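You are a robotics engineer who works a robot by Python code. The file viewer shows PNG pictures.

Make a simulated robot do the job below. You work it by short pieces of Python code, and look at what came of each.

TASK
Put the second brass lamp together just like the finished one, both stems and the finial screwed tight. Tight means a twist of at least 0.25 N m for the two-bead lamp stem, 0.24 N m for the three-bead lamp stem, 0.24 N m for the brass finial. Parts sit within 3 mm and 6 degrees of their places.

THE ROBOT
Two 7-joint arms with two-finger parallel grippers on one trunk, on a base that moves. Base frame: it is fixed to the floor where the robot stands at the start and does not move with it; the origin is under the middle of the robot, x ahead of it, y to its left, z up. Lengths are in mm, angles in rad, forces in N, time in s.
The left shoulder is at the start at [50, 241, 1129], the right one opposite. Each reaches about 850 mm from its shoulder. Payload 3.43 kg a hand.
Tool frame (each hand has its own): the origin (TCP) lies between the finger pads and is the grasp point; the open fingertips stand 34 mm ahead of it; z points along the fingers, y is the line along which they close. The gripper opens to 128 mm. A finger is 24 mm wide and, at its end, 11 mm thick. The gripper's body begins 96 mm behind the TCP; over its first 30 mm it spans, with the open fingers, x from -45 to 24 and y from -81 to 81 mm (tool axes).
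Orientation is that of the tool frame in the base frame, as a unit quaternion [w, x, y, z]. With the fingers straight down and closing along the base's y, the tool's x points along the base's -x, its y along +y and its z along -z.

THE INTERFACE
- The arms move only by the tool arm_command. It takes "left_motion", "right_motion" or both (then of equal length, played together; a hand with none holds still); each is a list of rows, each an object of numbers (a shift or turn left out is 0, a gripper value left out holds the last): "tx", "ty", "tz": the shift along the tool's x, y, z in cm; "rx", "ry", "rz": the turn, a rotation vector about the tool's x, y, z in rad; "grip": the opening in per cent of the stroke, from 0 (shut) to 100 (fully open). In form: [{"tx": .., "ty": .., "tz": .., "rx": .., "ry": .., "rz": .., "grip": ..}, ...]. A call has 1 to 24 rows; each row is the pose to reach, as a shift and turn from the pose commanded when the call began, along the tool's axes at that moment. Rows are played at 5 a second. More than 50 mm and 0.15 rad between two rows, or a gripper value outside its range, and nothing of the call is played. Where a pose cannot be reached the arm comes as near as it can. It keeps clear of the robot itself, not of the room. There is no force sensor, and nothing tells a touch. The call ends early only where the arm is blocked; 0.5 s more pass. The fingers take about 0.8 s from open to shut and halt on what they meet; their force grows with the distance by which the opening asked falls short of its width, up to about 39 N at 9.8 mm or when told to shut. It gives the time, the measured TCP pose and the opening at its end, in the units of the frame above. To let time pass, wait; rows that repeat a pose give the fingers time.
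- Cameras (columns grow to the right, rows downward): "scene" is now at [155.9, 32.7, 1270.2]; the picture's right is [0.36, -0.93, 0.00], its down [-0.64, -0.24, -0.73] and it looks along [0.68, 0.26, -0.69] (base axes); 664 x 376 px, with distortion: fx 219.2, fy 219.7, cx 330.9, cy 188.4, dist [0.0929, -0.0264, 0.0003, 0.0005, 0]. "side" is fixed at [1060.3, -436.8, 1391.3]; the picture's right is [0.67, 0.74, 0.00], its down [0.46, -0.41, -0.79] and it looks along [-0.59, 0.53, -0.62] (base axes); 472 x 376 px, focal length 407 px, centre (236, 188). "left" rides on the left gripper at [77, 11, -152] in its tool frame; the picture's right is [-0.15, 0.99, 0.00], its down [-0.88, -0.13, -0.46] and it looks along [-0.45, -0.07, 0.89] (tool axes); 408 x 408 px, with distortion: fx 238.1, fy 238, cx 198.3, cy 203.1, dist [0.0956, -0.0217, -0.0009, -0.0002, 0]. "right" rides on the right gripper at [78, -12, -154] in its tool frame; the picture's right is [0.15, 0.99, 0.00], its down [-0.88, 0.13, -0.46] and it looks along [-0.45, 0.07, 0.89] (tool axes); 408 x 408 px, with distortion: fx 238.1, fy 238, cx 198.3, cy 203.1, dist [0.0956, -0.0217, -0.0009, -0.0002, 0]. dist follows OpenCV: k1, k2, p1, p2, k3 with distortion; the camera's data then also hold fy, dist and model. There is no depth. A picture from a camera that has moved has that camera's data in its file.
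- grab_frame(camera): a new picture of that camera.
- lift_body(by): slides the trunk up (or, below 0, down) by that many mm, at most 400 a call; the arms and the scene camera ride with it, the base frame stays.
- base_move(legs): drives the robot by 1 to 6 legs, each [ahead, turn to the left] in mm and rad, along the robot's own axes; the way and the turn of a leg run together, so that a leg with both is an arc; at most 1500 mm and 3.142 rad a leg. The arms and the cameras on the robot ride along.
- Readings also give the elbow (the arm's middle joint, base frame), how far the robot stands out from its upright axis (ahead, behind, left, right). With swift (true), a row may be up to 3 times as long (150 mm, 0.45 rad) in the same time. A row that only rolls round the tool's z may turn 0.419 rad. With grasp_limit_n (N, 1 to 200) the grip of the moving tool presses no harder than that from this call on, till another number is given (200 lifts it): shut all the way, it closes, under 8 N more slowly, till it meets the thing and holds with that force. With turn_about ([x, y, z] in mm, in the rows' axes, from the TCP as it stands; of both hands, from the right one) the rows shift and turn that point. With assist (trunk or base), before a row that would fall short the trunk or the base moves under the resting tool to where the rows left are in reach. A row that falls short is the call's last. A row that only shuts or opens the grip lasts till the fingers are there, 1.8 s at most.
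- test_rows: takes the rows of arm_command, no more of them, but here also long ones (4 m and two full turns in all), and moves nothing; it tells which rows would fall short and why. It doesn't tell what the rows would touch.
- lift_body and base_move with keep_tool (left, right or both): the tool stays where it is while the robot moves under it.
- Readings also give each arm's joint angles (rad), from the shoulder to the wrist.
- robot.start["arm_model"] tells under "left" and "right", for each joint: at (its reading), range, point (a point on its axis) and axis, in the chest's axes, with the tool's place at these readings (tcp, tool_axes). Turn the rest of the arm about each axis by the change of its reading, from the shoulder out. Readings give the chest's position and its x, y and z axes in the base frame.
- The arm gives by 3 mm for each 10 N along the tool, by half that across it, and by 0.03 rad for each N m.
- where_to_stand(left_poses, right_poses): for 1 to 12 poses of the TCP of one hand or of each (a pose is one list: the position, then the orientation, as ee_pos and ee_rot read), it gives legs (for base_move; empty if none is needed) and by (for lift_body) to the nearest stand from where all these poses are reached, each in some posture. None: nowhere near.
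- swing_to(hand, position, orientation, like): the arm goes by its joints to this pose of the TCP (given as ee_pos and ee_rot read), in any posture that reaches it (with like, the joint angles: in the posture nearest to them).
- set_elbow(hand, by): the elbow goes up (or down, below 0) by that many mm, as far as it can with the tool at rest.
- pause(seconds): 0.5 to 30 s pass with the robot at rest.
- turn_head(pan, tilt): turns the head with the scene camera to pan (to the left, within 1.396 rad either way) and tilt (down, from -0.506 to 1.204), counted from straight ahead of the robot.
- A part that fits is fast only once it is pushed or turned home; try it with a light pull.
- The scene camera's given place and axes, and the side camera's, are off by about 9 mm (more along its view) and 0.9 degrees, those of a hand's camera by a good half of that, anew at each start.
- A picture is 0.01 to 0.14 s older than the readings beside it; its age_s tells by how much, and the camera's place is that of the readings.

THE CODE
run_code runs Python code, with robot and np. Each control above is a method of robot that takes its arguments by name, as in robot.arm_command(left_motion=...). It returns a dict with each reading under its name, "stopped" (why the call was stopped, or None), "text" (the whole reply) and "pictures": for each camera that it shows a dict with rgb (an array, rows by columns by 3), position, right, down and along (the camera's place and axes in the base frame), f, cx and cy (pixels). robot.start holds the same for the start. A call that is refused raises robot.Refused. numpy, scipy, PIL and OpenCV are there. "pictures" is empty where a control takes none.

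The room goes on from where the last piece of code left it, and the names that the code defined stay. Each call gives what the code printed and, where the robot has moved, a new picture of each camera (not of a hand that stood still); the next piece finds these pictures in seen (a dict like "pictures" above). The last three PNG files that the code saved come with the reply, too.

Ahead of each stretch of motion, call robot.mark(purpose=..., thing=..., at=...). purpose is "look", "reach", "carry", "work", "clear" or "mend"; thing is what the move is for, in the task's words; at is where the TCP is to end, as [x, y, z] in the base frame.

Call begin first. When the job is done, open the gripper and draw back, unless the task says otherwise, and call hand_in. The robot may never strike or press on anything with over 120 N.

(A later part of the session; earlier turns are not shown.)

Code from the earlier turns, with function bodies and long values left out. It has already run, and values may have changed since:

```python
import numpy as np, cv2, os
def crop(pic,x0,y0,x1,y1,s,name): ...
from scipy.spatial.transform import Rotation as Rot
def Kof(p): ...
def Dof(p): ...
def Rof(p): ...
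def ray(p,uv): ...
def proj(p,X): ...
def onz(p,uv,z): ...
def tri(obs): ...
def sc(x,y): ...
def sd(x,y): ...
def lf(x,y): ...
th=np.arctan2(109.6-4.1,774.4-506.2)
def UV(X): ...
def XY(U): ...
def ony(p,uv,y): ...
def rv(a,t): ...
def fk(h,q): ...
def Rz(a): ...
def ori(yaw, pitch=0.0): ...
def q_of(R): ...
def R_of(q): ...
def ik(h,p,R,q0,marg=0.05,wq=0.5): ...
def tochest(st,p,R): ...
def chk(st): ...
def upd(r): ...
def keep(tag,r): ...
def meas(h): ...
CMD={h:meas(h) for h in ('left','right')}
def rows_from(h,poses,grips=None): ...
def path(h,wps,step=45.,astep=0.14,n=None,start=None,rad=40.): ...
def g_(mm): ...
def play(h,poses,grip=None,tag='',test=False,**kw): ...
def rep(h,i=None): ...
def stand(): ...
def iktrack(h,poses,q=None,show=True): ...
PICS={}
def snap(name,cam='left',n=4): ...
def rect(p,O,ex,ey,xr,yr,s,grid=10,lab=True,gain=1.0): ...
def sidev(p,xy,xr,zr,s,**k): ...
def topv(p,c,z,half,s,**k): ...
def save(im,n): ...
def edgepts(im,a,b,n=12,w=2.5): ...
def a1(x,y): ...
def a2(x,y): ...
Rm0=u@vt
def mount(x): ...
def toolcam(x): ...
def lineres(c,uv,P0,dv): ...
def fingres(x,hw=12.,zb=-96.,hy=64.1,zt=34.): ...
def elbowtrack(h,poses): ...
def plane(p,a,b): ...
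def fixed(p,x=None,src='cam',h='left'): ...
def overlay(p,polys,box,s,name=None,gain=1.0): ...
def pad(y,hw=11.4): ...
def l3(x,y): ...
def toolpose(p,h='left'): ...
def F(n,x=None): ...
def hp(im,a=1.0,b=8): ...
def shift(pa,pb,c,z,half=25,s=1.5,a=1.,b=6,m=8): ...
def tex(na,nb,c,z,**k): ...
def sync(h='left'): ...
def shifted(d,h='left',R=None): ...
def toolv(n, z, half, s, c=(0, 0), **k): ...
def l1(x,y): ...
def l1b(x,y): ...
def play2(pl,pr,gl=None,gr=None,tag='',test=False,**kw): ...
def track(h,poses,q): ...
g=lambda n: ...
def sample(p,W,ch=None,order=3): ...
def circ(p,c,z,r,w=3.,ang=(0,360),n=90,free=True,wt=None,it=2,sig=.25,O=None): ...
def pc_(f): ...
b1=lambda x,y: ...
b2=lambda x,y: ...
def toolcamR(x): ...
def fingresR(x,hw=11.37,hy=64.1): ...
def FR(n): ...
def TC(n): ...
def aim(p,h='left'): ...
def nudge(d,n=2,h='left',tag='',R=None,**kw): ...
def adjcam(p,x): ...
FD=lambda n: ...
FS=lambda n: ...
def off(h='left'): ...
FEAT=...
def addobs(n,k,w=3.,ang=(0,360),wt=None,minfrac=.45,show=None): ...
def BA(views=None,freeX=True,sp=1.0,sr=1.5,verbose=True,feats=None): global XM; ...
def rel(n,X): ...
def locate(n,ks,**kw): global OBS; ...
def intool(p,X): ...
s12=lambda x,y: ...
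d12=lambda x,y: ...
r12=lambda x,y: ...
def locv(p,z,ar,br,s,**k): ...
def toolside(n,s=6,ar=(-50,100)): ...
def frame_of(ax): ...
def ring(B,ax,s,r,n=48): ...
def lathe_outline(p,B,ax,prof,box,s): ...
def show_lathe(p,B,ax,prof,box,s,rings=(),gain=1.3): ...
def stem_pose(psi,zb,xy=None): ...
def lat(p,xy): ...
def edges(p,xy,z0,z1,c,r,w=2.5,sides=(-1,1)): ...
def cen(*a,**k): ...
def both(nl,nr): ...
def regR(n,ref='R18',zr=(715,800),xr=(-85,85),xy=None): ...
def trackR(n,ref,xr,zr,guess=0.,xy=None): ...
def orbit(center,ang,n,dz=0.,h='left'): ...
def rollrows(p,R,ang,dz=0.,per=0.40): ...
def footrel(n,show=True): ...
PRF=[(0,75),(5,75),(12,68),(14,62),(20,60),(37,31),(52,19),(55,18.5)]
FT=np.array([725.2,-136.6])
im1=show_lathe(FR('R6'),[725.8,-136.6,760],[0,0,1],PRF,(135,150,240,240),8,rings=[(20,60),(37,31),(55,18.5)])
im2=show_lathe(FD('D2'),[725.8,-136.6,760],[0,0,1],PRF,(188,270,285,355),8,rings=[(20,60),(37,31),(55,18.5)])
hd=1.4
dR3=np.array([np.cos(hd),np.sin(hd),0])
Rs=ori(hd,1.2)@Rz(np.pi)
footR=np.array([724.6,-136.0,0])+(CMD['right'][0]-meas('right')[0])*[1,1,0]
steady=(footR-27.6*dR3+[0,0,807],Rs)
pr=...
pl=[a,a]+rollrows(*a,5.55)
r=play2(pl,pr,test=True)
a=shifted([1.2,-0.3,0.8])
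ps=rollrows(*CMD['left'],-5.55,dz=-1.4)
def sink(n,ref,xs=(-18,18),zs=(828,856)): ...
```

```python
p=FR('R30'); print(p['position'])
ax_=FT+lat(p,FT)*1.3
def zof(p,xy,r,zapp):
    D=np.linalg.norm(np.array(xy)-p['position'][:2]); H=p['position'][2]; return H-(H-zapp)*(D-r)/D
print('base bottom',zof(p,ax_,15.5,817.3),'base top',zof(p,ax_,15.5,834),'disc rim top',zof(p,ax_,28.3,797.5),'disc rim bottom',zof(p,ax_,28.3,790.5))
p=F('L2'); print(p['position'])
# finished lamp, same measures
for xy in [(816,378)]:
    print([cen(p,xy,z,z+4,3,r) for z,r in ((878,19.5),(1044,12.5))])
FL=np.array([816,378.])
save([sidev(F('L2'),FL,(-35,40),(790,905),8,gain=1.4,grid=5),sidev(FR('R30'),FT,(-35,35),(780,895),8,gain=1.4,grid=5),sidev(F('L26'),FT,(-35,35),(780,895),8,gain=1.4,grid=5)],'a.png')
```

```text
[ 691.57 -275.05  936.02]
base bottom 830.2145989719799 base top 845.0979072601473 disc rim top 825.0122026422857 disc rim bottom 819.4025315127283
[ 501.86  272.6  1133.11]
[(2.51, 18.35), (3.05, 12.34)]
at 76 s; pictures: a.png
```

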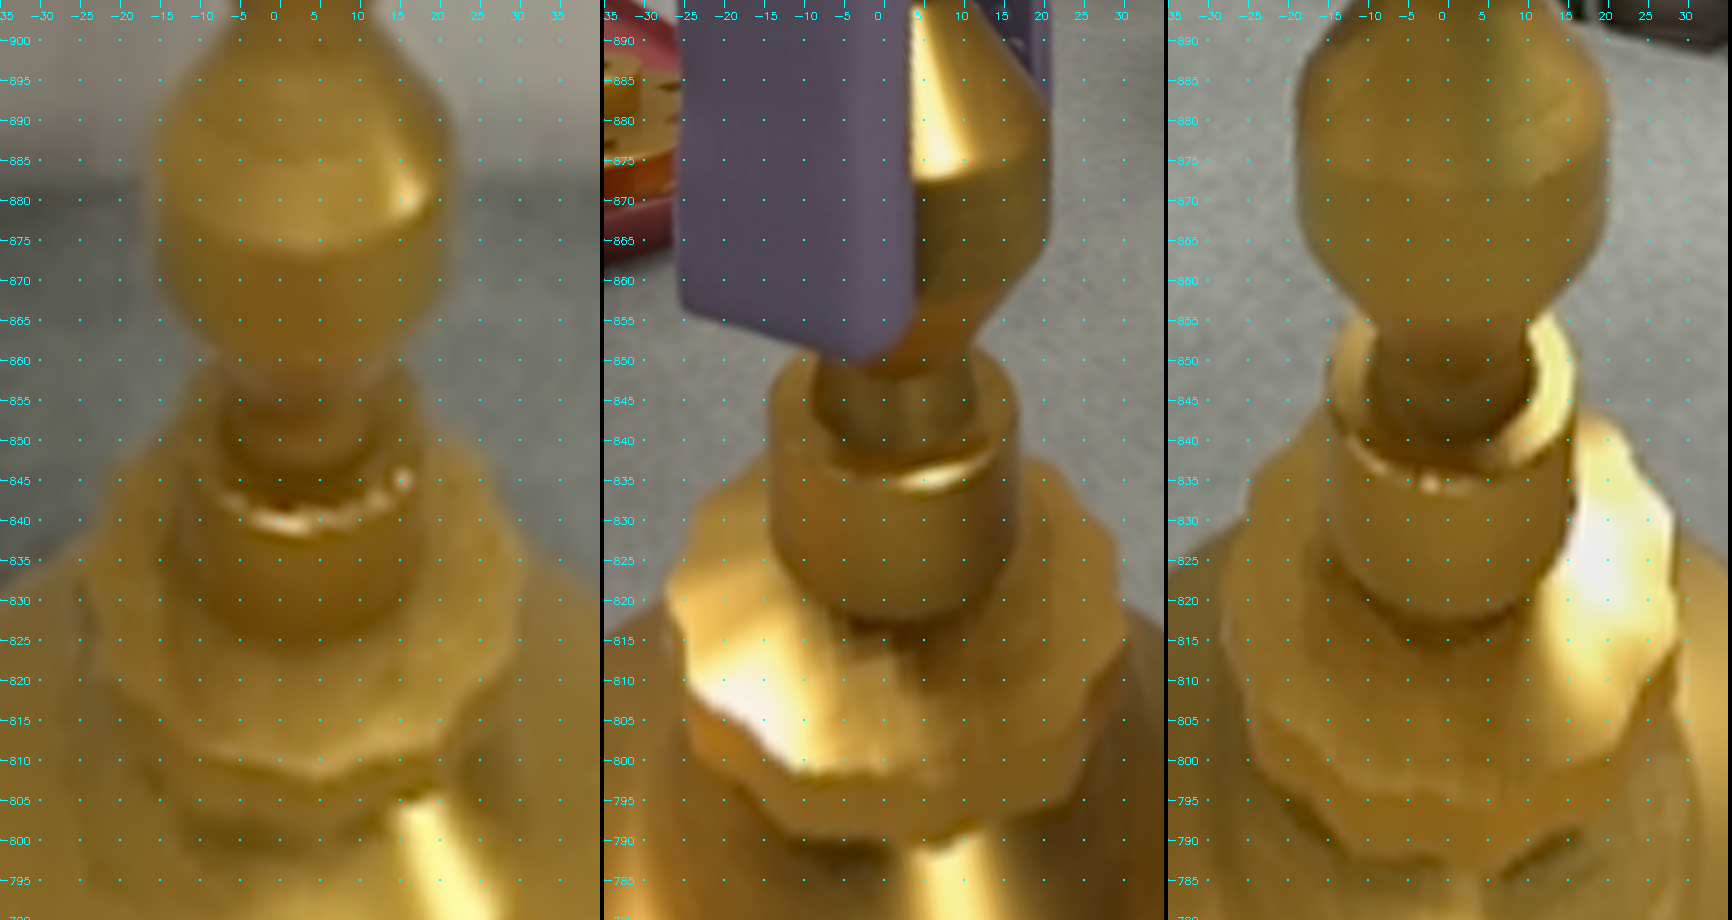

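```python
def yawerr(h='left'):
    return 1000*Rot.from_matrix(meas(h)[1]@CMD[h][1].T).as_rotvec()[2]
def rewind(ang,op,tag='wind',dxy=(0,0,0)):
    a=CMD['left']; ps=[a,a]+rollrows(a[0],a[1],ang)
    play('left',ps,grip=[op]*len(ps),tag=tag)
def regrip(pre,N,d=(0,0,0)):
    a=shifted(d); play('left',[a,a,a,a],grip=[pre,0,0,0],tag='grip',grasp_limit_n=N)
rewind(5.55,52)
snap('L31',n=2); d=footrel('L31')
regrip(42,20,[*np.clip(0.7*d,-1.5,1.5),0])
snap('R31a','right')
prev='R31a'
for k in range(2):
    play('left',rollrows(*CMD['left'],-2.775,dz=-0.7),tag='stroke 3')
    n='R31%s'%'bc'[k]; snap(n,'right'); s=sink(n,prev,xs=(-18,18),zs=(815,845)); prev=n
    print('yaw err',yawerr())
    if s[1]>-0.35: break
save([sidev(FR(n),FT,(-35,35),(790,870),9,gain=1.4,grid=5) for n in ('R31a',prev)],'a.png')
```

```text
[37] left t 79.9 pos [ 725.4 -135.3  902.6] err [-3.4  0.6  0.4] rot err(base,mrad) [-1.3  -1.52  0.92] open 52.5 q [2.072, 0.103, -2.283, 1.445, -0.911, 1.075, 2.747] chest [233.3, -158.5, 1130.7]
L31 rim (725.87, -135.98) z 765.0 r 74.44 n 42/42 rms 0.19 rel [ 0.47 -0.68] tool [-0.75  0.36  0.  ]
[38] left t 81.5 pos [ 726.2 -136.1  903.7] err [-2.93  0.28  1.5 ] rot err(base,mrad) [-1.3  -1.52  0.92] open 39.4 q [2.07, 0.099, -2.279, 1.44, -0.909, 1.079, 2.747] chest [233.2, -158.6, 1130.7]
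[39] left t 83.5 pos [ 725.  -135.5  903.6] err [-4.13  0.88  2.1 ] rot err(base,mrad) [ 5.46  1.47 -5.09] open 39.1 q [1.841, 0.225, -1.941, 1.431, -1.257, 1.321, 0.098] chest [231.4, -159.5, 1133.9]
R31b foot [-0.13 -0.08] stem [ 0.06 -0.61] rel [ 0.19 -0.53]
yaw err -5.093879234819308
[40] left t 85.6 pos [ 725.7 -137.2  902.5] err [-3.43 -0.82  1.7 ] rot err(base,mrad) [ 0.    0.   -3.36] open 39.1 q [1.724, 0.26, -1.775, 1.429, -1.398, 1.433, -2.648] chest [231.5, -159.7, 1134.2]
R31c foot [ 0.12 -0.13] stem [-0.07 -0.48] rel [-0.19 -0.35]
yaw err -3.356635745711019
at 86 s; pictures: scene, side, a.png
```

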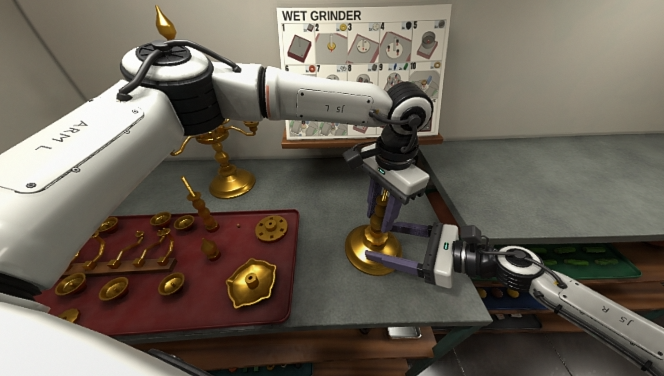

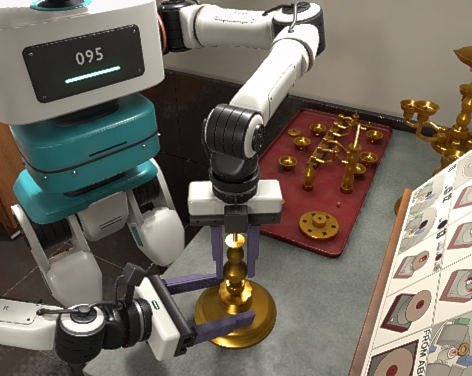

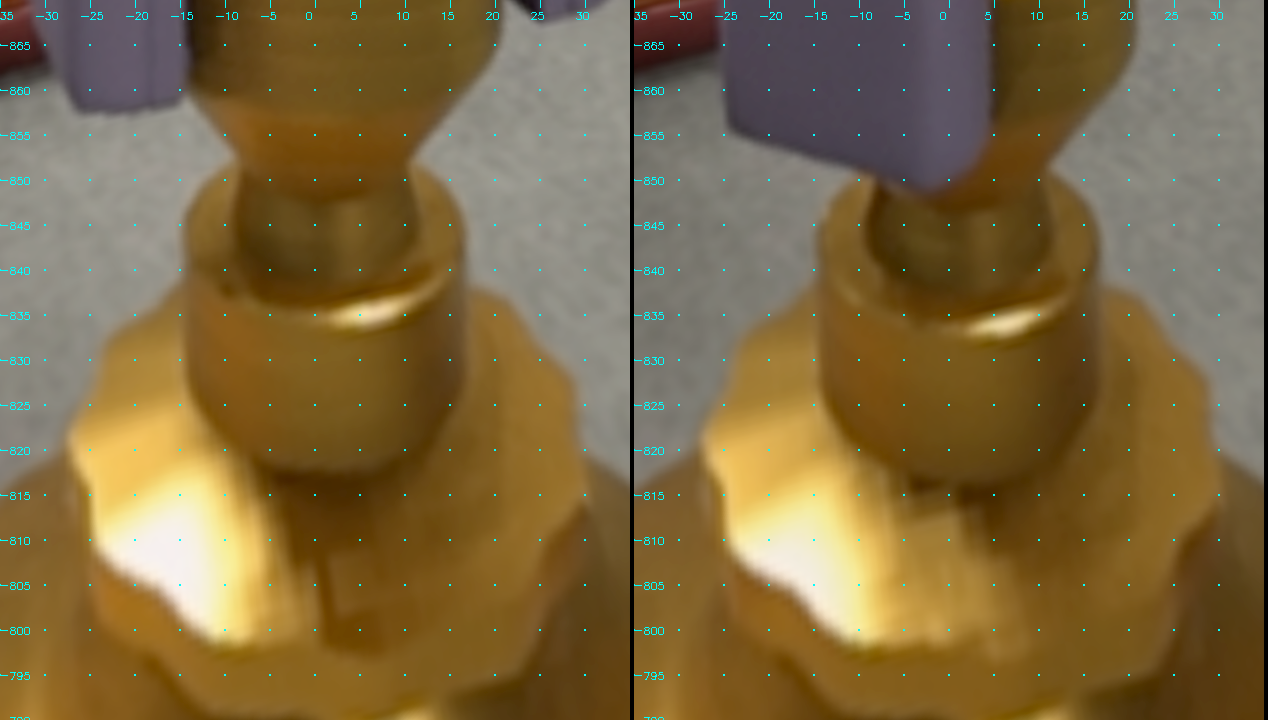

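```python
rewind(5.55,52)
snap('L32',n=2); d=footrel('L32')
regrip(42,20,[*np.clip(0.7*d,-1.5,1.5),0])
snap('R32a','right'); snap('L32a')
prev='R32a'
for k in range(3):
    play('left',rollrows(*CMD['left'],-1.85,dz=-0.4),tag='stroke 4')
    n='R32%s'%'bcd'[k]; snap(n,'right'); snap('L'+n[1:]); s=sink(n,prev,xs=(-18,18),zs=(815,845)); prev=n
    print('yaw err',yawerr())
    if yawerr()>6: break
save([sidev(FR(n),FT,(-35,35),(790,870),9,gain=1.4,grid=5) for n in ('R32a',prev)],'a.png')
save([toolv(n,-41,20,14,gain=1.5,grid=0) for n in ('L32a','L'+prev[1:])],'b.png')
```

```text
[41] left t 89.6 pos [ 727.  -136.3  902.4] err [-2.13  0.08  1.6 ] rot err(base,mrad) [0.   0.   2.44] open 52.1 q [2.061, 0.099, -2.271, 1.433, -0.923, 1.089, 2.756] chest [233.7, -159.9, 1131.7]
L32 rim (726.07, -135.01) z 765.0 r 74.44 n 42/42 rms 0.18 rel [-0.93  1.29] tool [ 1.42 -0.71 -0.  ]
[42] left t 91.3 pos [ 725.7 -137.4  903. ] err [-2.78 -1.93  2.2 ] rot err(base,mrad) [-0.22  2.82  3.74] open 39.1 q [2.059, 0.101, -2.269, 1.431, -0.92, 1.093, 2.752] chest [233.6, -159.9, 1131.7]
[43] left t 92.9 pos [ 724.5 -137.2  902.5] err [-3.98 -1.73  2.1 ] rot err(base,mrad) [ 0.24  3.99 -4.49] open 39.1 q [1.897, 0.208, -2.016, 1.436, -1.183, 1.265, 1.002] chest [233.5, -160.0, 1131.6]
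R32b foot [ 0.05 -0.23] stem [ 0.01 -0.49] rel [-0.05 -0.26]
yaw err -4.4925430583954125
[44] left t 94.4 pos [ 726.3 -135.2  901.8] err [-2.18  0.27  1.8 ] rot err(base,mrad) [ 4.44  0.54 -2.32] open 39.4 q [1.799, 0.246, -1.873, 1.436, -1.314, 1.367, -0.808] chest [231.7, -159.2, 1130.4]
R32c foot [-0.29  0.19] stem [-0.14 -0.24] rel [ 0.14 -0.43]
yaw err -2.318825323206408
[45] left t 95.9 pos [ 727.3 -137.6  901.4] err [-1.18 -2.13  1.8 ] rot err(base,mrad) [-2.   -5.66 -3.36] open 39.1 q [1.709, 0.267, -1.756, 1.438, -1.419, 1.438, -2.641] chest [232.1, -160.1, 1135.0]
R32d foot [ 0.29 -0.08] stem [ 0.19 -0.41] rel [-0.1  -0.33]
yaw err -3.356625671713549
at 96 s; pictures: scene, side, a.png, b.png
```

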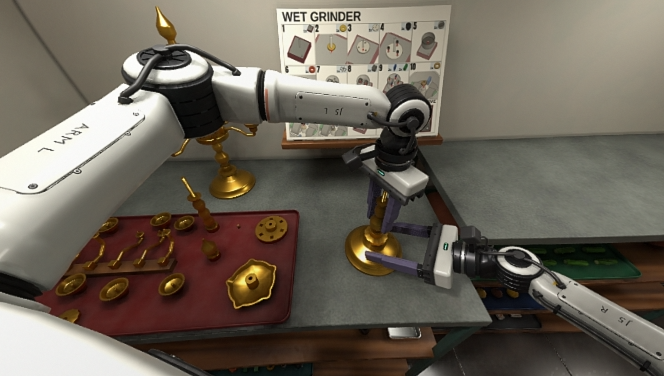

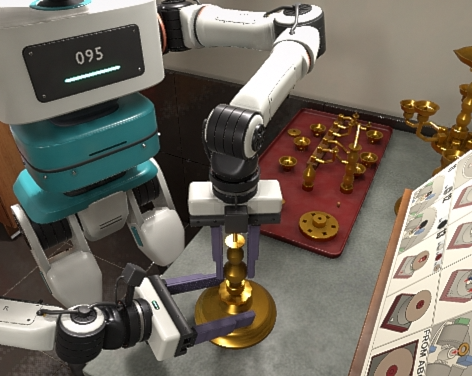

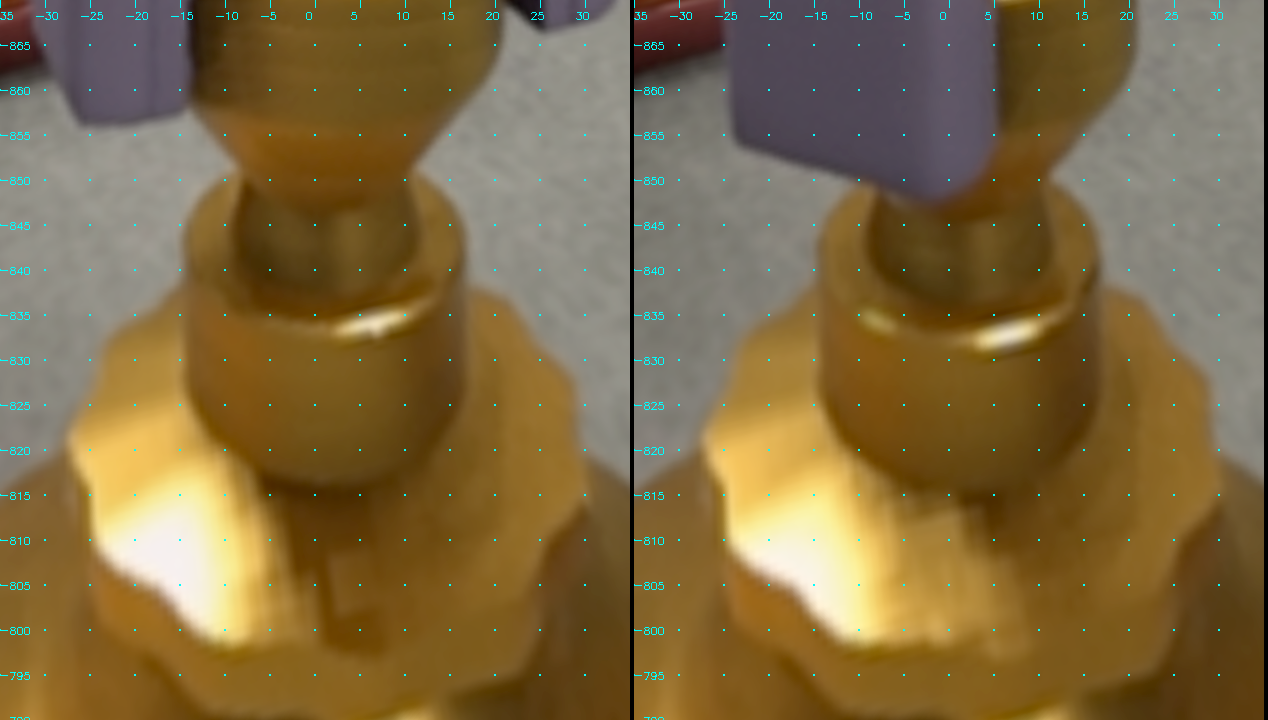

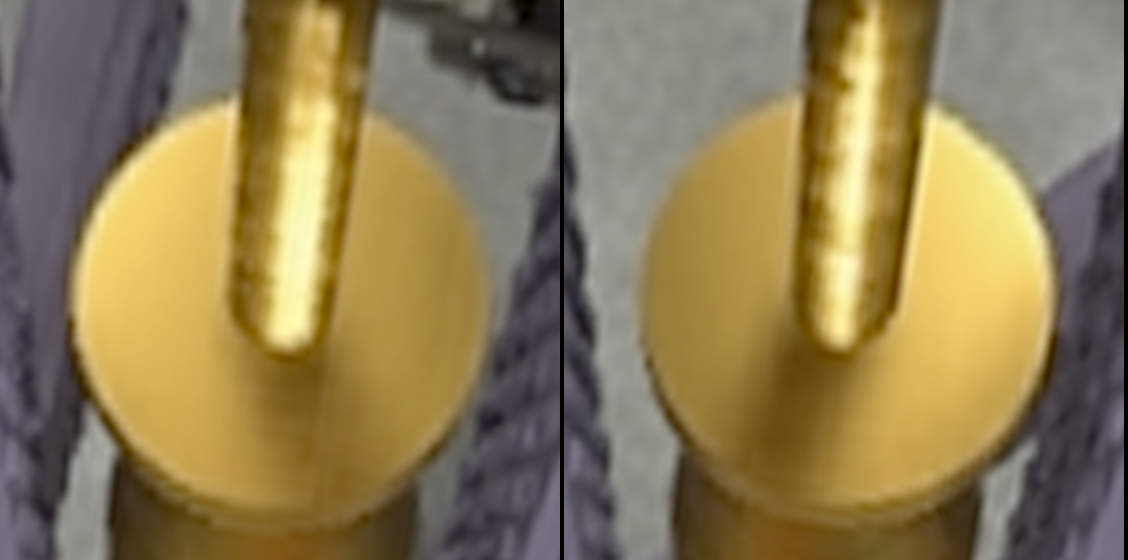

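```python
def stroke(idx,parts=3,N=20,op=52,pre=42,total=5.55,thr=6,wind=True,center=True,sinkf=None):
    if wind: rewind(total,op)
    d=np.zeros(2)
    if center: snap('L%d'%idx,n=2); d=footrel('L%d'%idx)
    regrip(pre,N,[*np.clip(0.5*d,-1.,1.),0])
    prev='R%da'%idx; snap(prev,'right'); snap('L%da'%idx)
    for k in range(parts):
        play('left',rollrows(*CMD['left'],-total/parts,dz=-1.25*total/parts/6.283),tag='stroke')
        n='R%d%s'%(idx,'bcdefg'[k]); snap(n,'right'); snap('L'+n[1:])
        if sinkf: sinkf(n,prev)
        prev=n; print('yaw err',yawerr())
        if yawerr()>thr: break
    return prev
sf=lambda n,p:sink(n,p,xs=(-18,18),zs=(815,845))
prev=stroke(33,sinkf=sf)
save([sidev(FR(n),FT,(-35,35),(790,870),9,gain=1.4,grid=5) for n in ('R33a',prev)],'a.png')
```

```text
[46] left t 100.1 pos [ 725.8 -135.8  900.9] err [-2.68 -0.33  1.3 ] rot err(base,mrad) [-5.64 -0.45  0.92] open 52.0 q [2.046, 0.12, -2.25, 1.443, -0.951, 1.096, 2.766] chest [234.1, -159.2, 1132.0]
L33 rim (725.75, -136.64) z 765.0 r 74.44 n 42/42 rms 0.18 rel [-0.05 -0.84] tool [-0.82 -0.18  0.  ]
[47] left t 102.0 pos [ 725.8 -137.2  900. ] err [-2.66 -1.31  0.4 ] rot err(base,mrad) [ 2.82  0.22 -0.38] open 39.6 q [2.044, 0.113, -2.25, 1.438, -0.953, 1.1, 2.768] chest [234.0, -159.2, 1132.0]
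[48] left t 103.6 pos [ 725.7 -137.   899.7] err [-2.76 -1.11  0.47] rot err(base,mrad) [-2.12 -1.88  3.49] open 39.6 q [1.897, 0.208, -2.025, 1.438, -1.183, 1.253, 1.011] chest [234.2, -159.2, 1131.8]
R33b foot [ 0.3  -0.29] stem [ 0.06 -0.31] rel [-0.24 -0.02]
yaw err 3.4936343324646937
[49] left t 105.7 pos [ 725.7 -137.2  900.5] err [-2.76 -1.31  1.64] rot err(base,mrad) [ 2.77 -0.56  4.9 ] open 39.4 q [1.785, 0.246, -1.862, 1.436, -1.33, 1.37, -0.796] chest [233.9, -159.1, 1132.2]
R33c foot [-0.37  0.02] stem [-0.09 -0.15] rel [ 0.28 -0.17]
yaw err 4.895326029277198
[50] left t 107.4 pos [ 726.4 -137.7  898.7] err [-2.06 -1.81  0.2 ] rot err(base,mrad) [0.12 6.32 7.41] open 39.5 q [1.712, 0.262, -1.766, 1.428, -1.405, 1.436, -2.639] chest [232.8, -159.1, 1132.6]
R33d foot [ 0.26 -0.01] stem [0.09 0.08] rel [-0.17  0.09]
yaw err 7.405409654593302
at 107 s; pictures: scene, side, a.png
```

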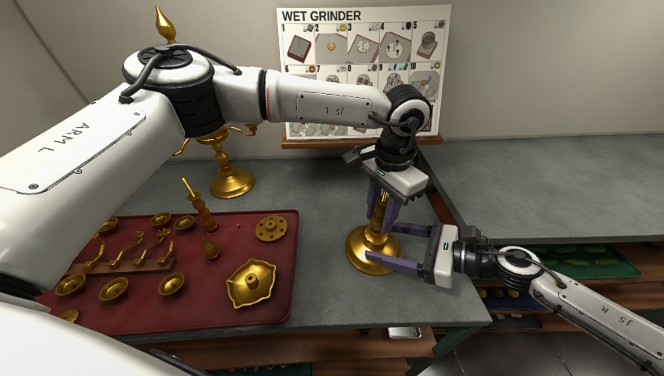

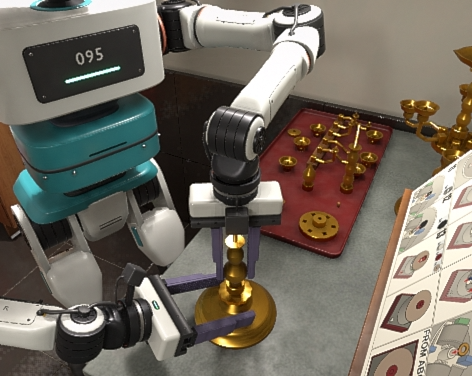

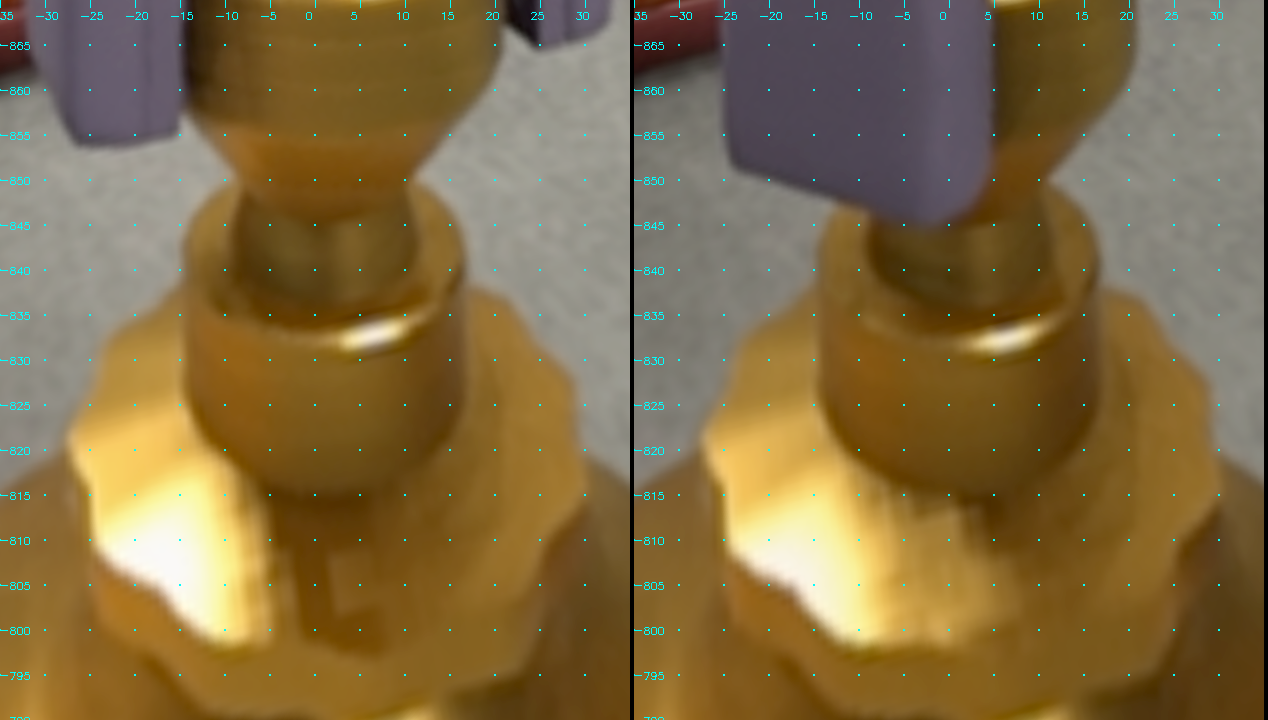

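```python
a=CMD['left']
ps=[a,a]+[(a[0],a[1]@Rz(x)) for x in (0.08,0.17,0.25,0.31)]
play('left',ps,grip=[0]*6,tag='tighten',grasp_limit_n=200)
def yaws(n):
    p=PICS[n]; s=p['state']; Rc=Rof(p)@Rm0.T; Rt=R_of(s['left_ee_rot']); Rf=np.array(s['chest axes']).T@fk('left',s['left_joint angles'])[1]
    return np.array([1000*Rot.from_matrix(R@CMD['left'][1].T).as_rotvec()[2] for R in (Rc,Rt,Rf)])
snap('L34',n=4); snap('R34','right'); print(yaws('L34'))
save([sidev(FR(n),FT,(-35,35),(790,870),9,gain=1.4,grid=5) for n in ('R33d','R34')],'a.png')
```

```text
[51] left t 108.9 pos [ 727.4 -137.9  898.8] err [-1.06 -2.01  0.3 ] rot err(base,mrad) [-2.57  3.66 22.44] open 39.2 q [1.7, 0.262, -1.749, 1.424, -1.419, 1.447, -2.932] chest [232.7, -159.3, 1132.7]
[24.14 22.44 24.12]
at 109 s; pictures: scene, left, side, a.png
```

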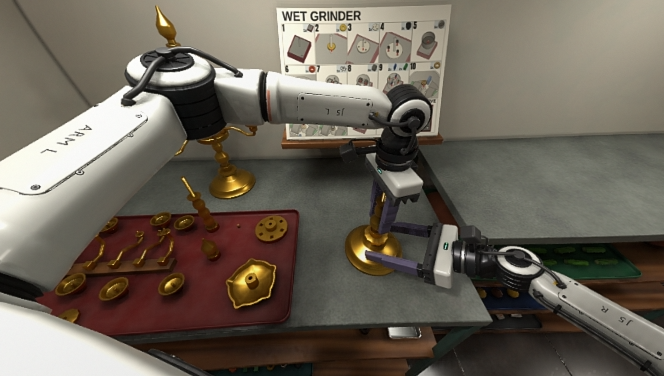

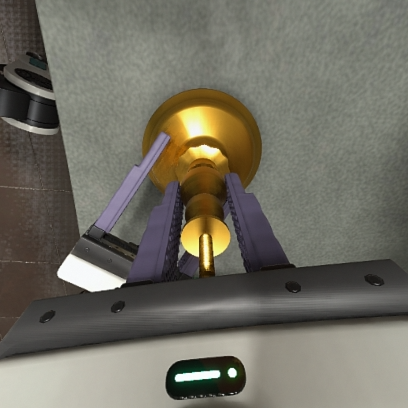

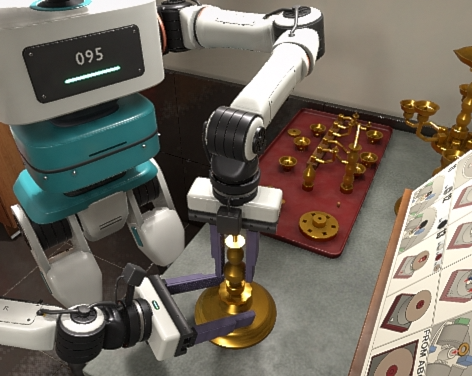

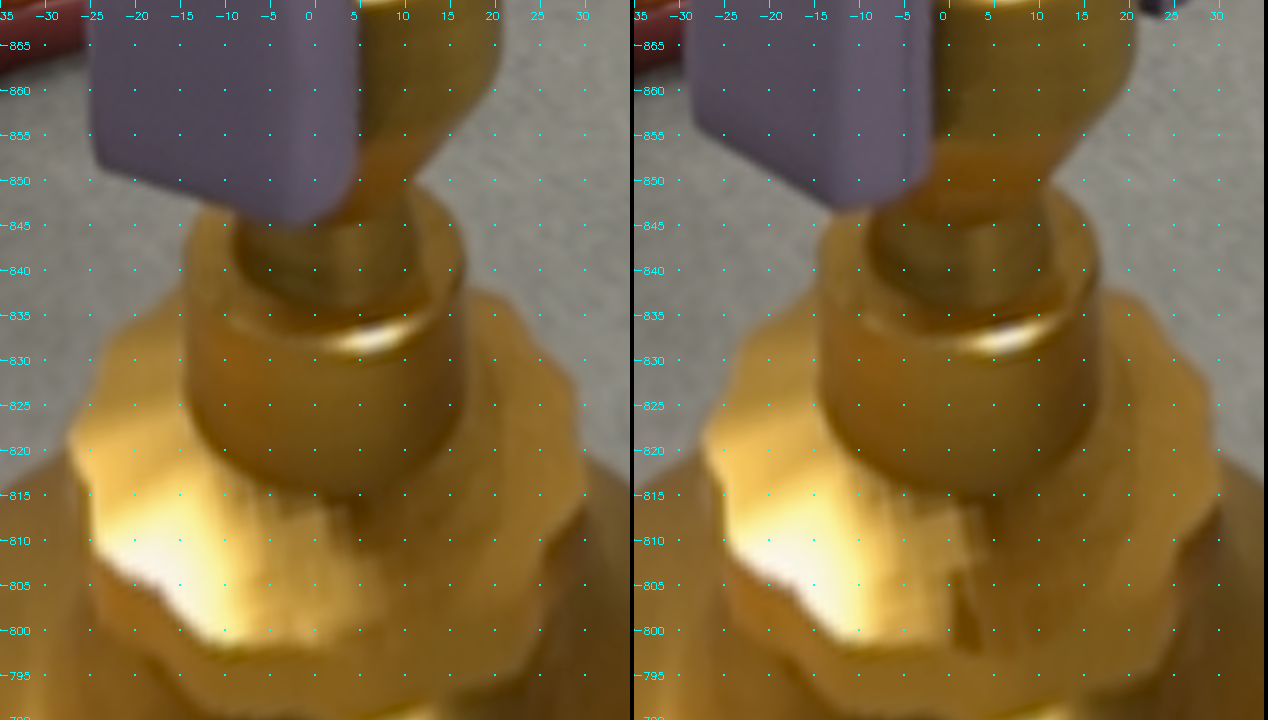

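```python
HB=np.array(FEAT['hubhole'][:2])
for z in (776,779,782):
    print(z,[pc_(circ(F(n),HB,z,41.5,4,wt=(0,1,0))) for n in ('L0','L1','L13')])
save([topv(F('L1'),HB,779,50,6),topv(F('L13'),HB,779,50,6),sidev(FR('R29'),HB,(-50,50),(740,840),6,gain=1.4)],'a.png')
save([rect(FD('D2'),[482.6,426.3,0],[np.cos(th),np.sin(th),0],[0,0,1],(-20,110),(750,860),5,gain=1.3),rect(F('L4'),[463.7,475.5,0],[np.cos(th),np.sin(th),0],[0,0,1],(-20,110),(750,860),5,gain=1.3)],'b.png')
save(rect(F('L3b'),[0,0,789.7],[np.cos(th),np.sin(th),0],[-np.sin(th),np.cos(th),0],(580,720),(195,395),6,gain=1.3),'c.png')
```

```text
776 ['(688.23, 144.75) z 776.0 r 43.14 n 75/90 rms 0.30', '(688.03, 144.88) z 776.0 r 43.28 n 87/90 rms 0.21', '(688.58, 144.30) z 776.0 r 43.91 n 64/90 rms 0.32']
779 ['(686.48, 145.46) z 779.0 r 42.85 n 75/90 rms 0.30', '(687.91, 144.40) z 779.0 r 42.99 n 87/90 rms 0.21', '(685.88, 146.17) z 779.0 r 43.39 n 61/90 rms 0.30']
782 ['(684.73, 146.17) z 782.0 r 42.55 n 73/90 rms 0.28', '(687.80, 143.93) z 782.0 r 42.69 n 87/90 rms 0.21', '(683.20, 147.99) z 782.0 r 42.87 n 64/90 rms 0.30']
at 109 s; pictures: a.png, b.png, c.png
```

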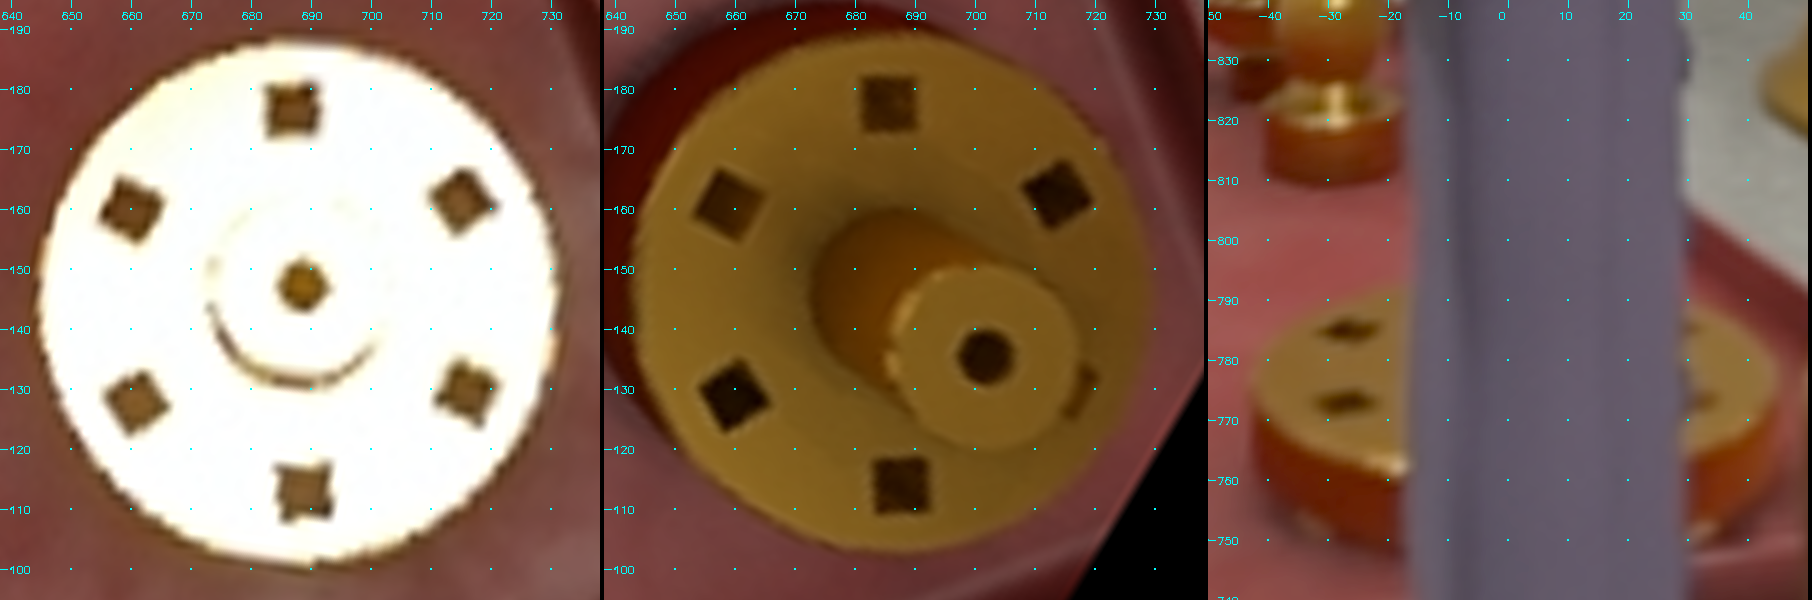

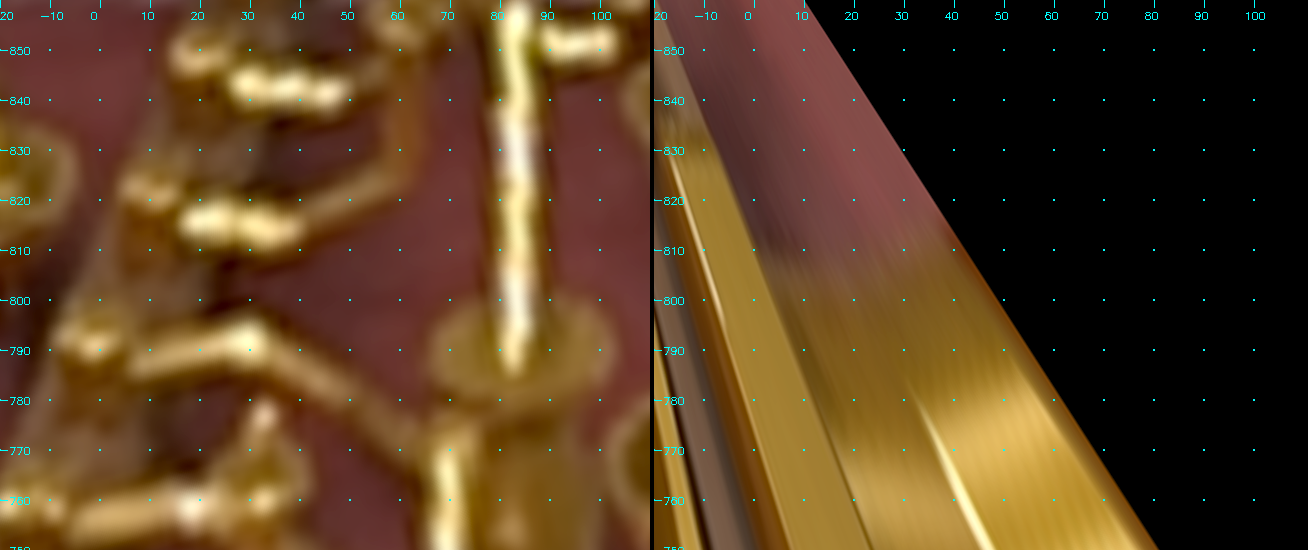

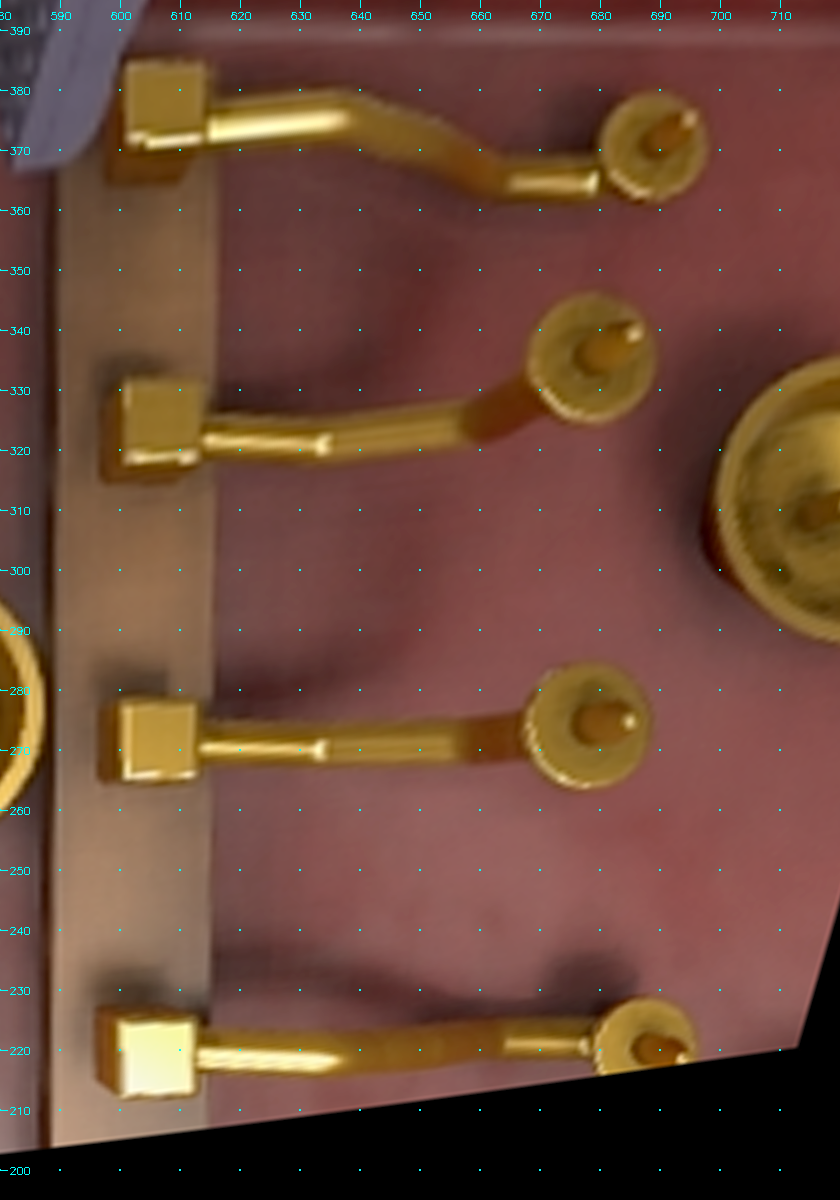

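```python
robot.mark(purpose='clear',thing='two-bead lamp stem',at=[726,-136,1030])
a=CMD['left']; play('left',[a,a],grip=[54,54],tag='release stem2')
print('after release',yawerr())
Rv=ori(hd,1.5)@Rz(np.pi); viewR=(footR-110*dR3+[0,0,905],Rv)
c0=CMD['left'][0]; y0=np.arctan2(-CMD['left'][1][1,0],-CMD['left'][1][0,0]); print(y0)
pl=path('left',[(c0+[0,0,140],ori(y0+0.3)),([700,60,1000],ori(-0.1)),([690,145,868],ori(0.0))],rad=30)
r0=CMD['right']
pr=[r0,r0]+path('right',[(r0[0]+[0,0,22],r0[1]),(footR-70*dR3+[0,0,850],ori(hd,1.3)@Rz(np.pi)),viewR],n=10,rad=20)
r=play2(pl,pr,test=True); assert 'every row' in r['text']
robot.mark(purpose='reach',thing='lamp hub',at=[688,145,812])
play2(pl,pr,gl=[54]*6+[46],tag='to hub')
snap('L35'); snap('R35','right')
p=F('L35'); f1=circ(p,HB,776.5,43.2,4,wt=(0,1,0)); f2=circ(p,HB,792.8,4.1,3); print(pc_(f1),pc_(f2))
save([topv(p,HB,776.5,50,6),sidev(FR('R35'),FT,(-50,50),(900,1010),6,gain=1.3)],'a.png')
```

```text
[52] left t 109.9 pos [ 726.1 -135.5  899. ] err [-2.36  0.39  0.5 ] rot err(base,mrad) [-2.57  3.66 -4.38] open 53.9 q [1.698, 0.265, -1.749, 1.428, -1.422, 1.447, -2.96] chest [232.8, -158.9, 1132.7]
after release -4.384129819332403
-0.9900000000000008
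12 every row is in reach
[53] left t 113.5 pos [684.8 144.7 869.1] err [-5.2 -0.3  1.1] rot err(base,mrad) [-2.  2.  0.] open 45.7 q [1.754, 1.082, -1.887, 1.843, -1.525, 1.4, -2.365] chest [233.1, -160.2, 1131.3]
[53] right t 113.5 pos [ 706.1 -246.1  903.7] err [ 0.19 -1.31 -1.3 ] rot err(base,mrad) [ 0.19 -4.12 -1.32] open 87.5 q [0.735, 0.878, -1.086, 1.616, -0.438, 0.778, -1.749] chest [233.1, -160.2, 1131.3]
(687.70, 144.53) z 776.5 r 43.39 n 66/90 rms 0.28 (688.27, 144.76) z 792.8 r 4.34 n 90/90 rms 0.15
at 114 s; pictures: scene, right, left, side, a.png
```

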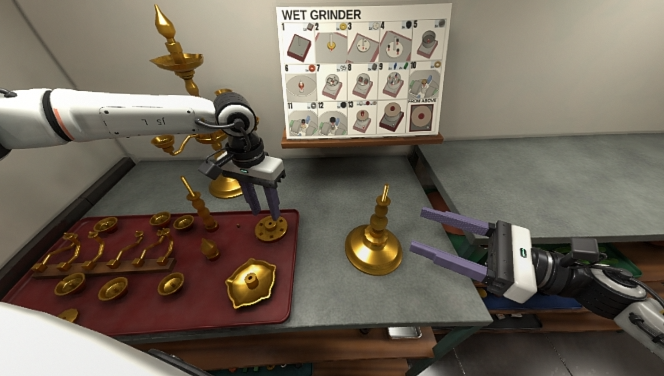

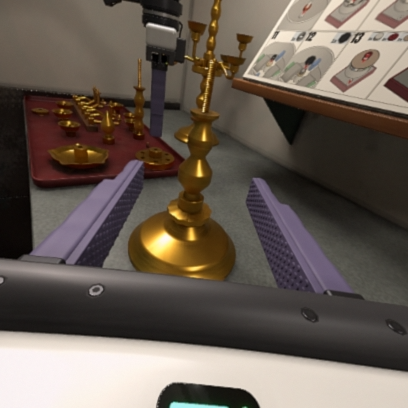

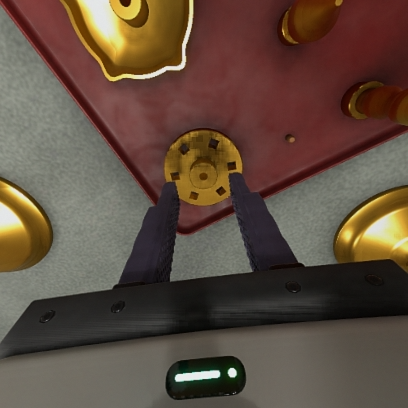

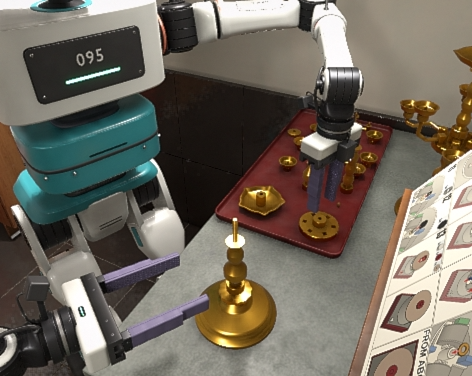

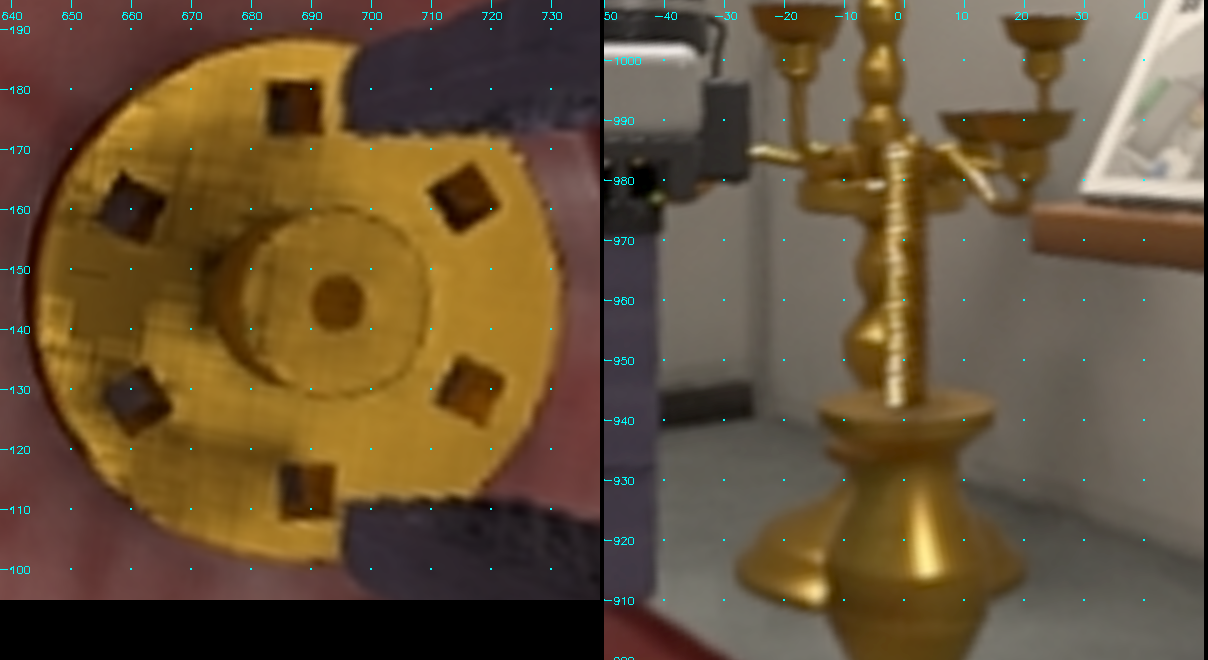

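```python
d=rel('L35',[688.1,144.7,812.8]); tg=shifted(d)
ps=path('left',[(CMD['left'][0]+[d[0],d[1],-20],tg[1]),tg],step=25,rad=15)
play('left',ps,grip=[46]*(len(ps)-1)+[42],tag='at hub')
play('left',[tg]*3,grip=[0]*3,tag='grip hub',grasp_limit_n=200)
snap('L36')
robot.mark(purpose='carry',thing='lamp hub',at=[725,-136,990])
nudge([0,0,20],n=3,tag='lift hub')
snap('L37')
for n in ('L36','L37'):
    c=TC(n); print(n,pc_(circ(c,(0,0),36,43.2,4,ang=[(-60,60),(150,210)])),pc_(circ(c,(0,0),19.7,4.2,3)))
save([toolv(n,36,50,7,gain=1.3) for n in ('L36','L37')],'a.png')
```

```text
[54] left t 114.9 pos [692.1 143.6 814.1] err [-1.2 -1.4  2.4] rot err(base,mrad) [ 2.  0. -4.] open 41.7 q [1.656, 1.035, -1.948, 1.785, -1.592, 1.265, -2.365] chest [232.9, -160.0, 1132.0]
[55] left t 116.1 pos [692.6 143.7 814.2] err [-0.7 -1.3  2.5] rot err(base,mrad) [ 4. -2. -2.] open 29.2 q [1.656, 1.035, -1.948, 1.785, -1.593, 1.265, -2.363] chest [232.9, -160.0, 1132.0]
[56] left t 117.2 pos [691.2 145.2 832.1] err [-2.1  0.2  0.4] rot err(base,mrad) [ 2.  0. -4.] open 29.2 q [1.688, 1.051, -1.929, 1.805, -1.573, 1.309, -2.367] chest [233.9, -159.9, 1131.8]
L36 (3.89, 0.10) z 36.0 r 42.90 n 40/45 rms 0.34 (3.71, -0.03) z 19.7 r 4.24 n 83/90 rms 0.23
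L37 (3.76, -0.02) z 36.0 r 42.98 n 34/45 rms 0.32 (3.73, -0.11) z 19.7 r 4.23 n 83/90 rms 0.21
at 117 s; pictures: scene, left, side, a.png
```

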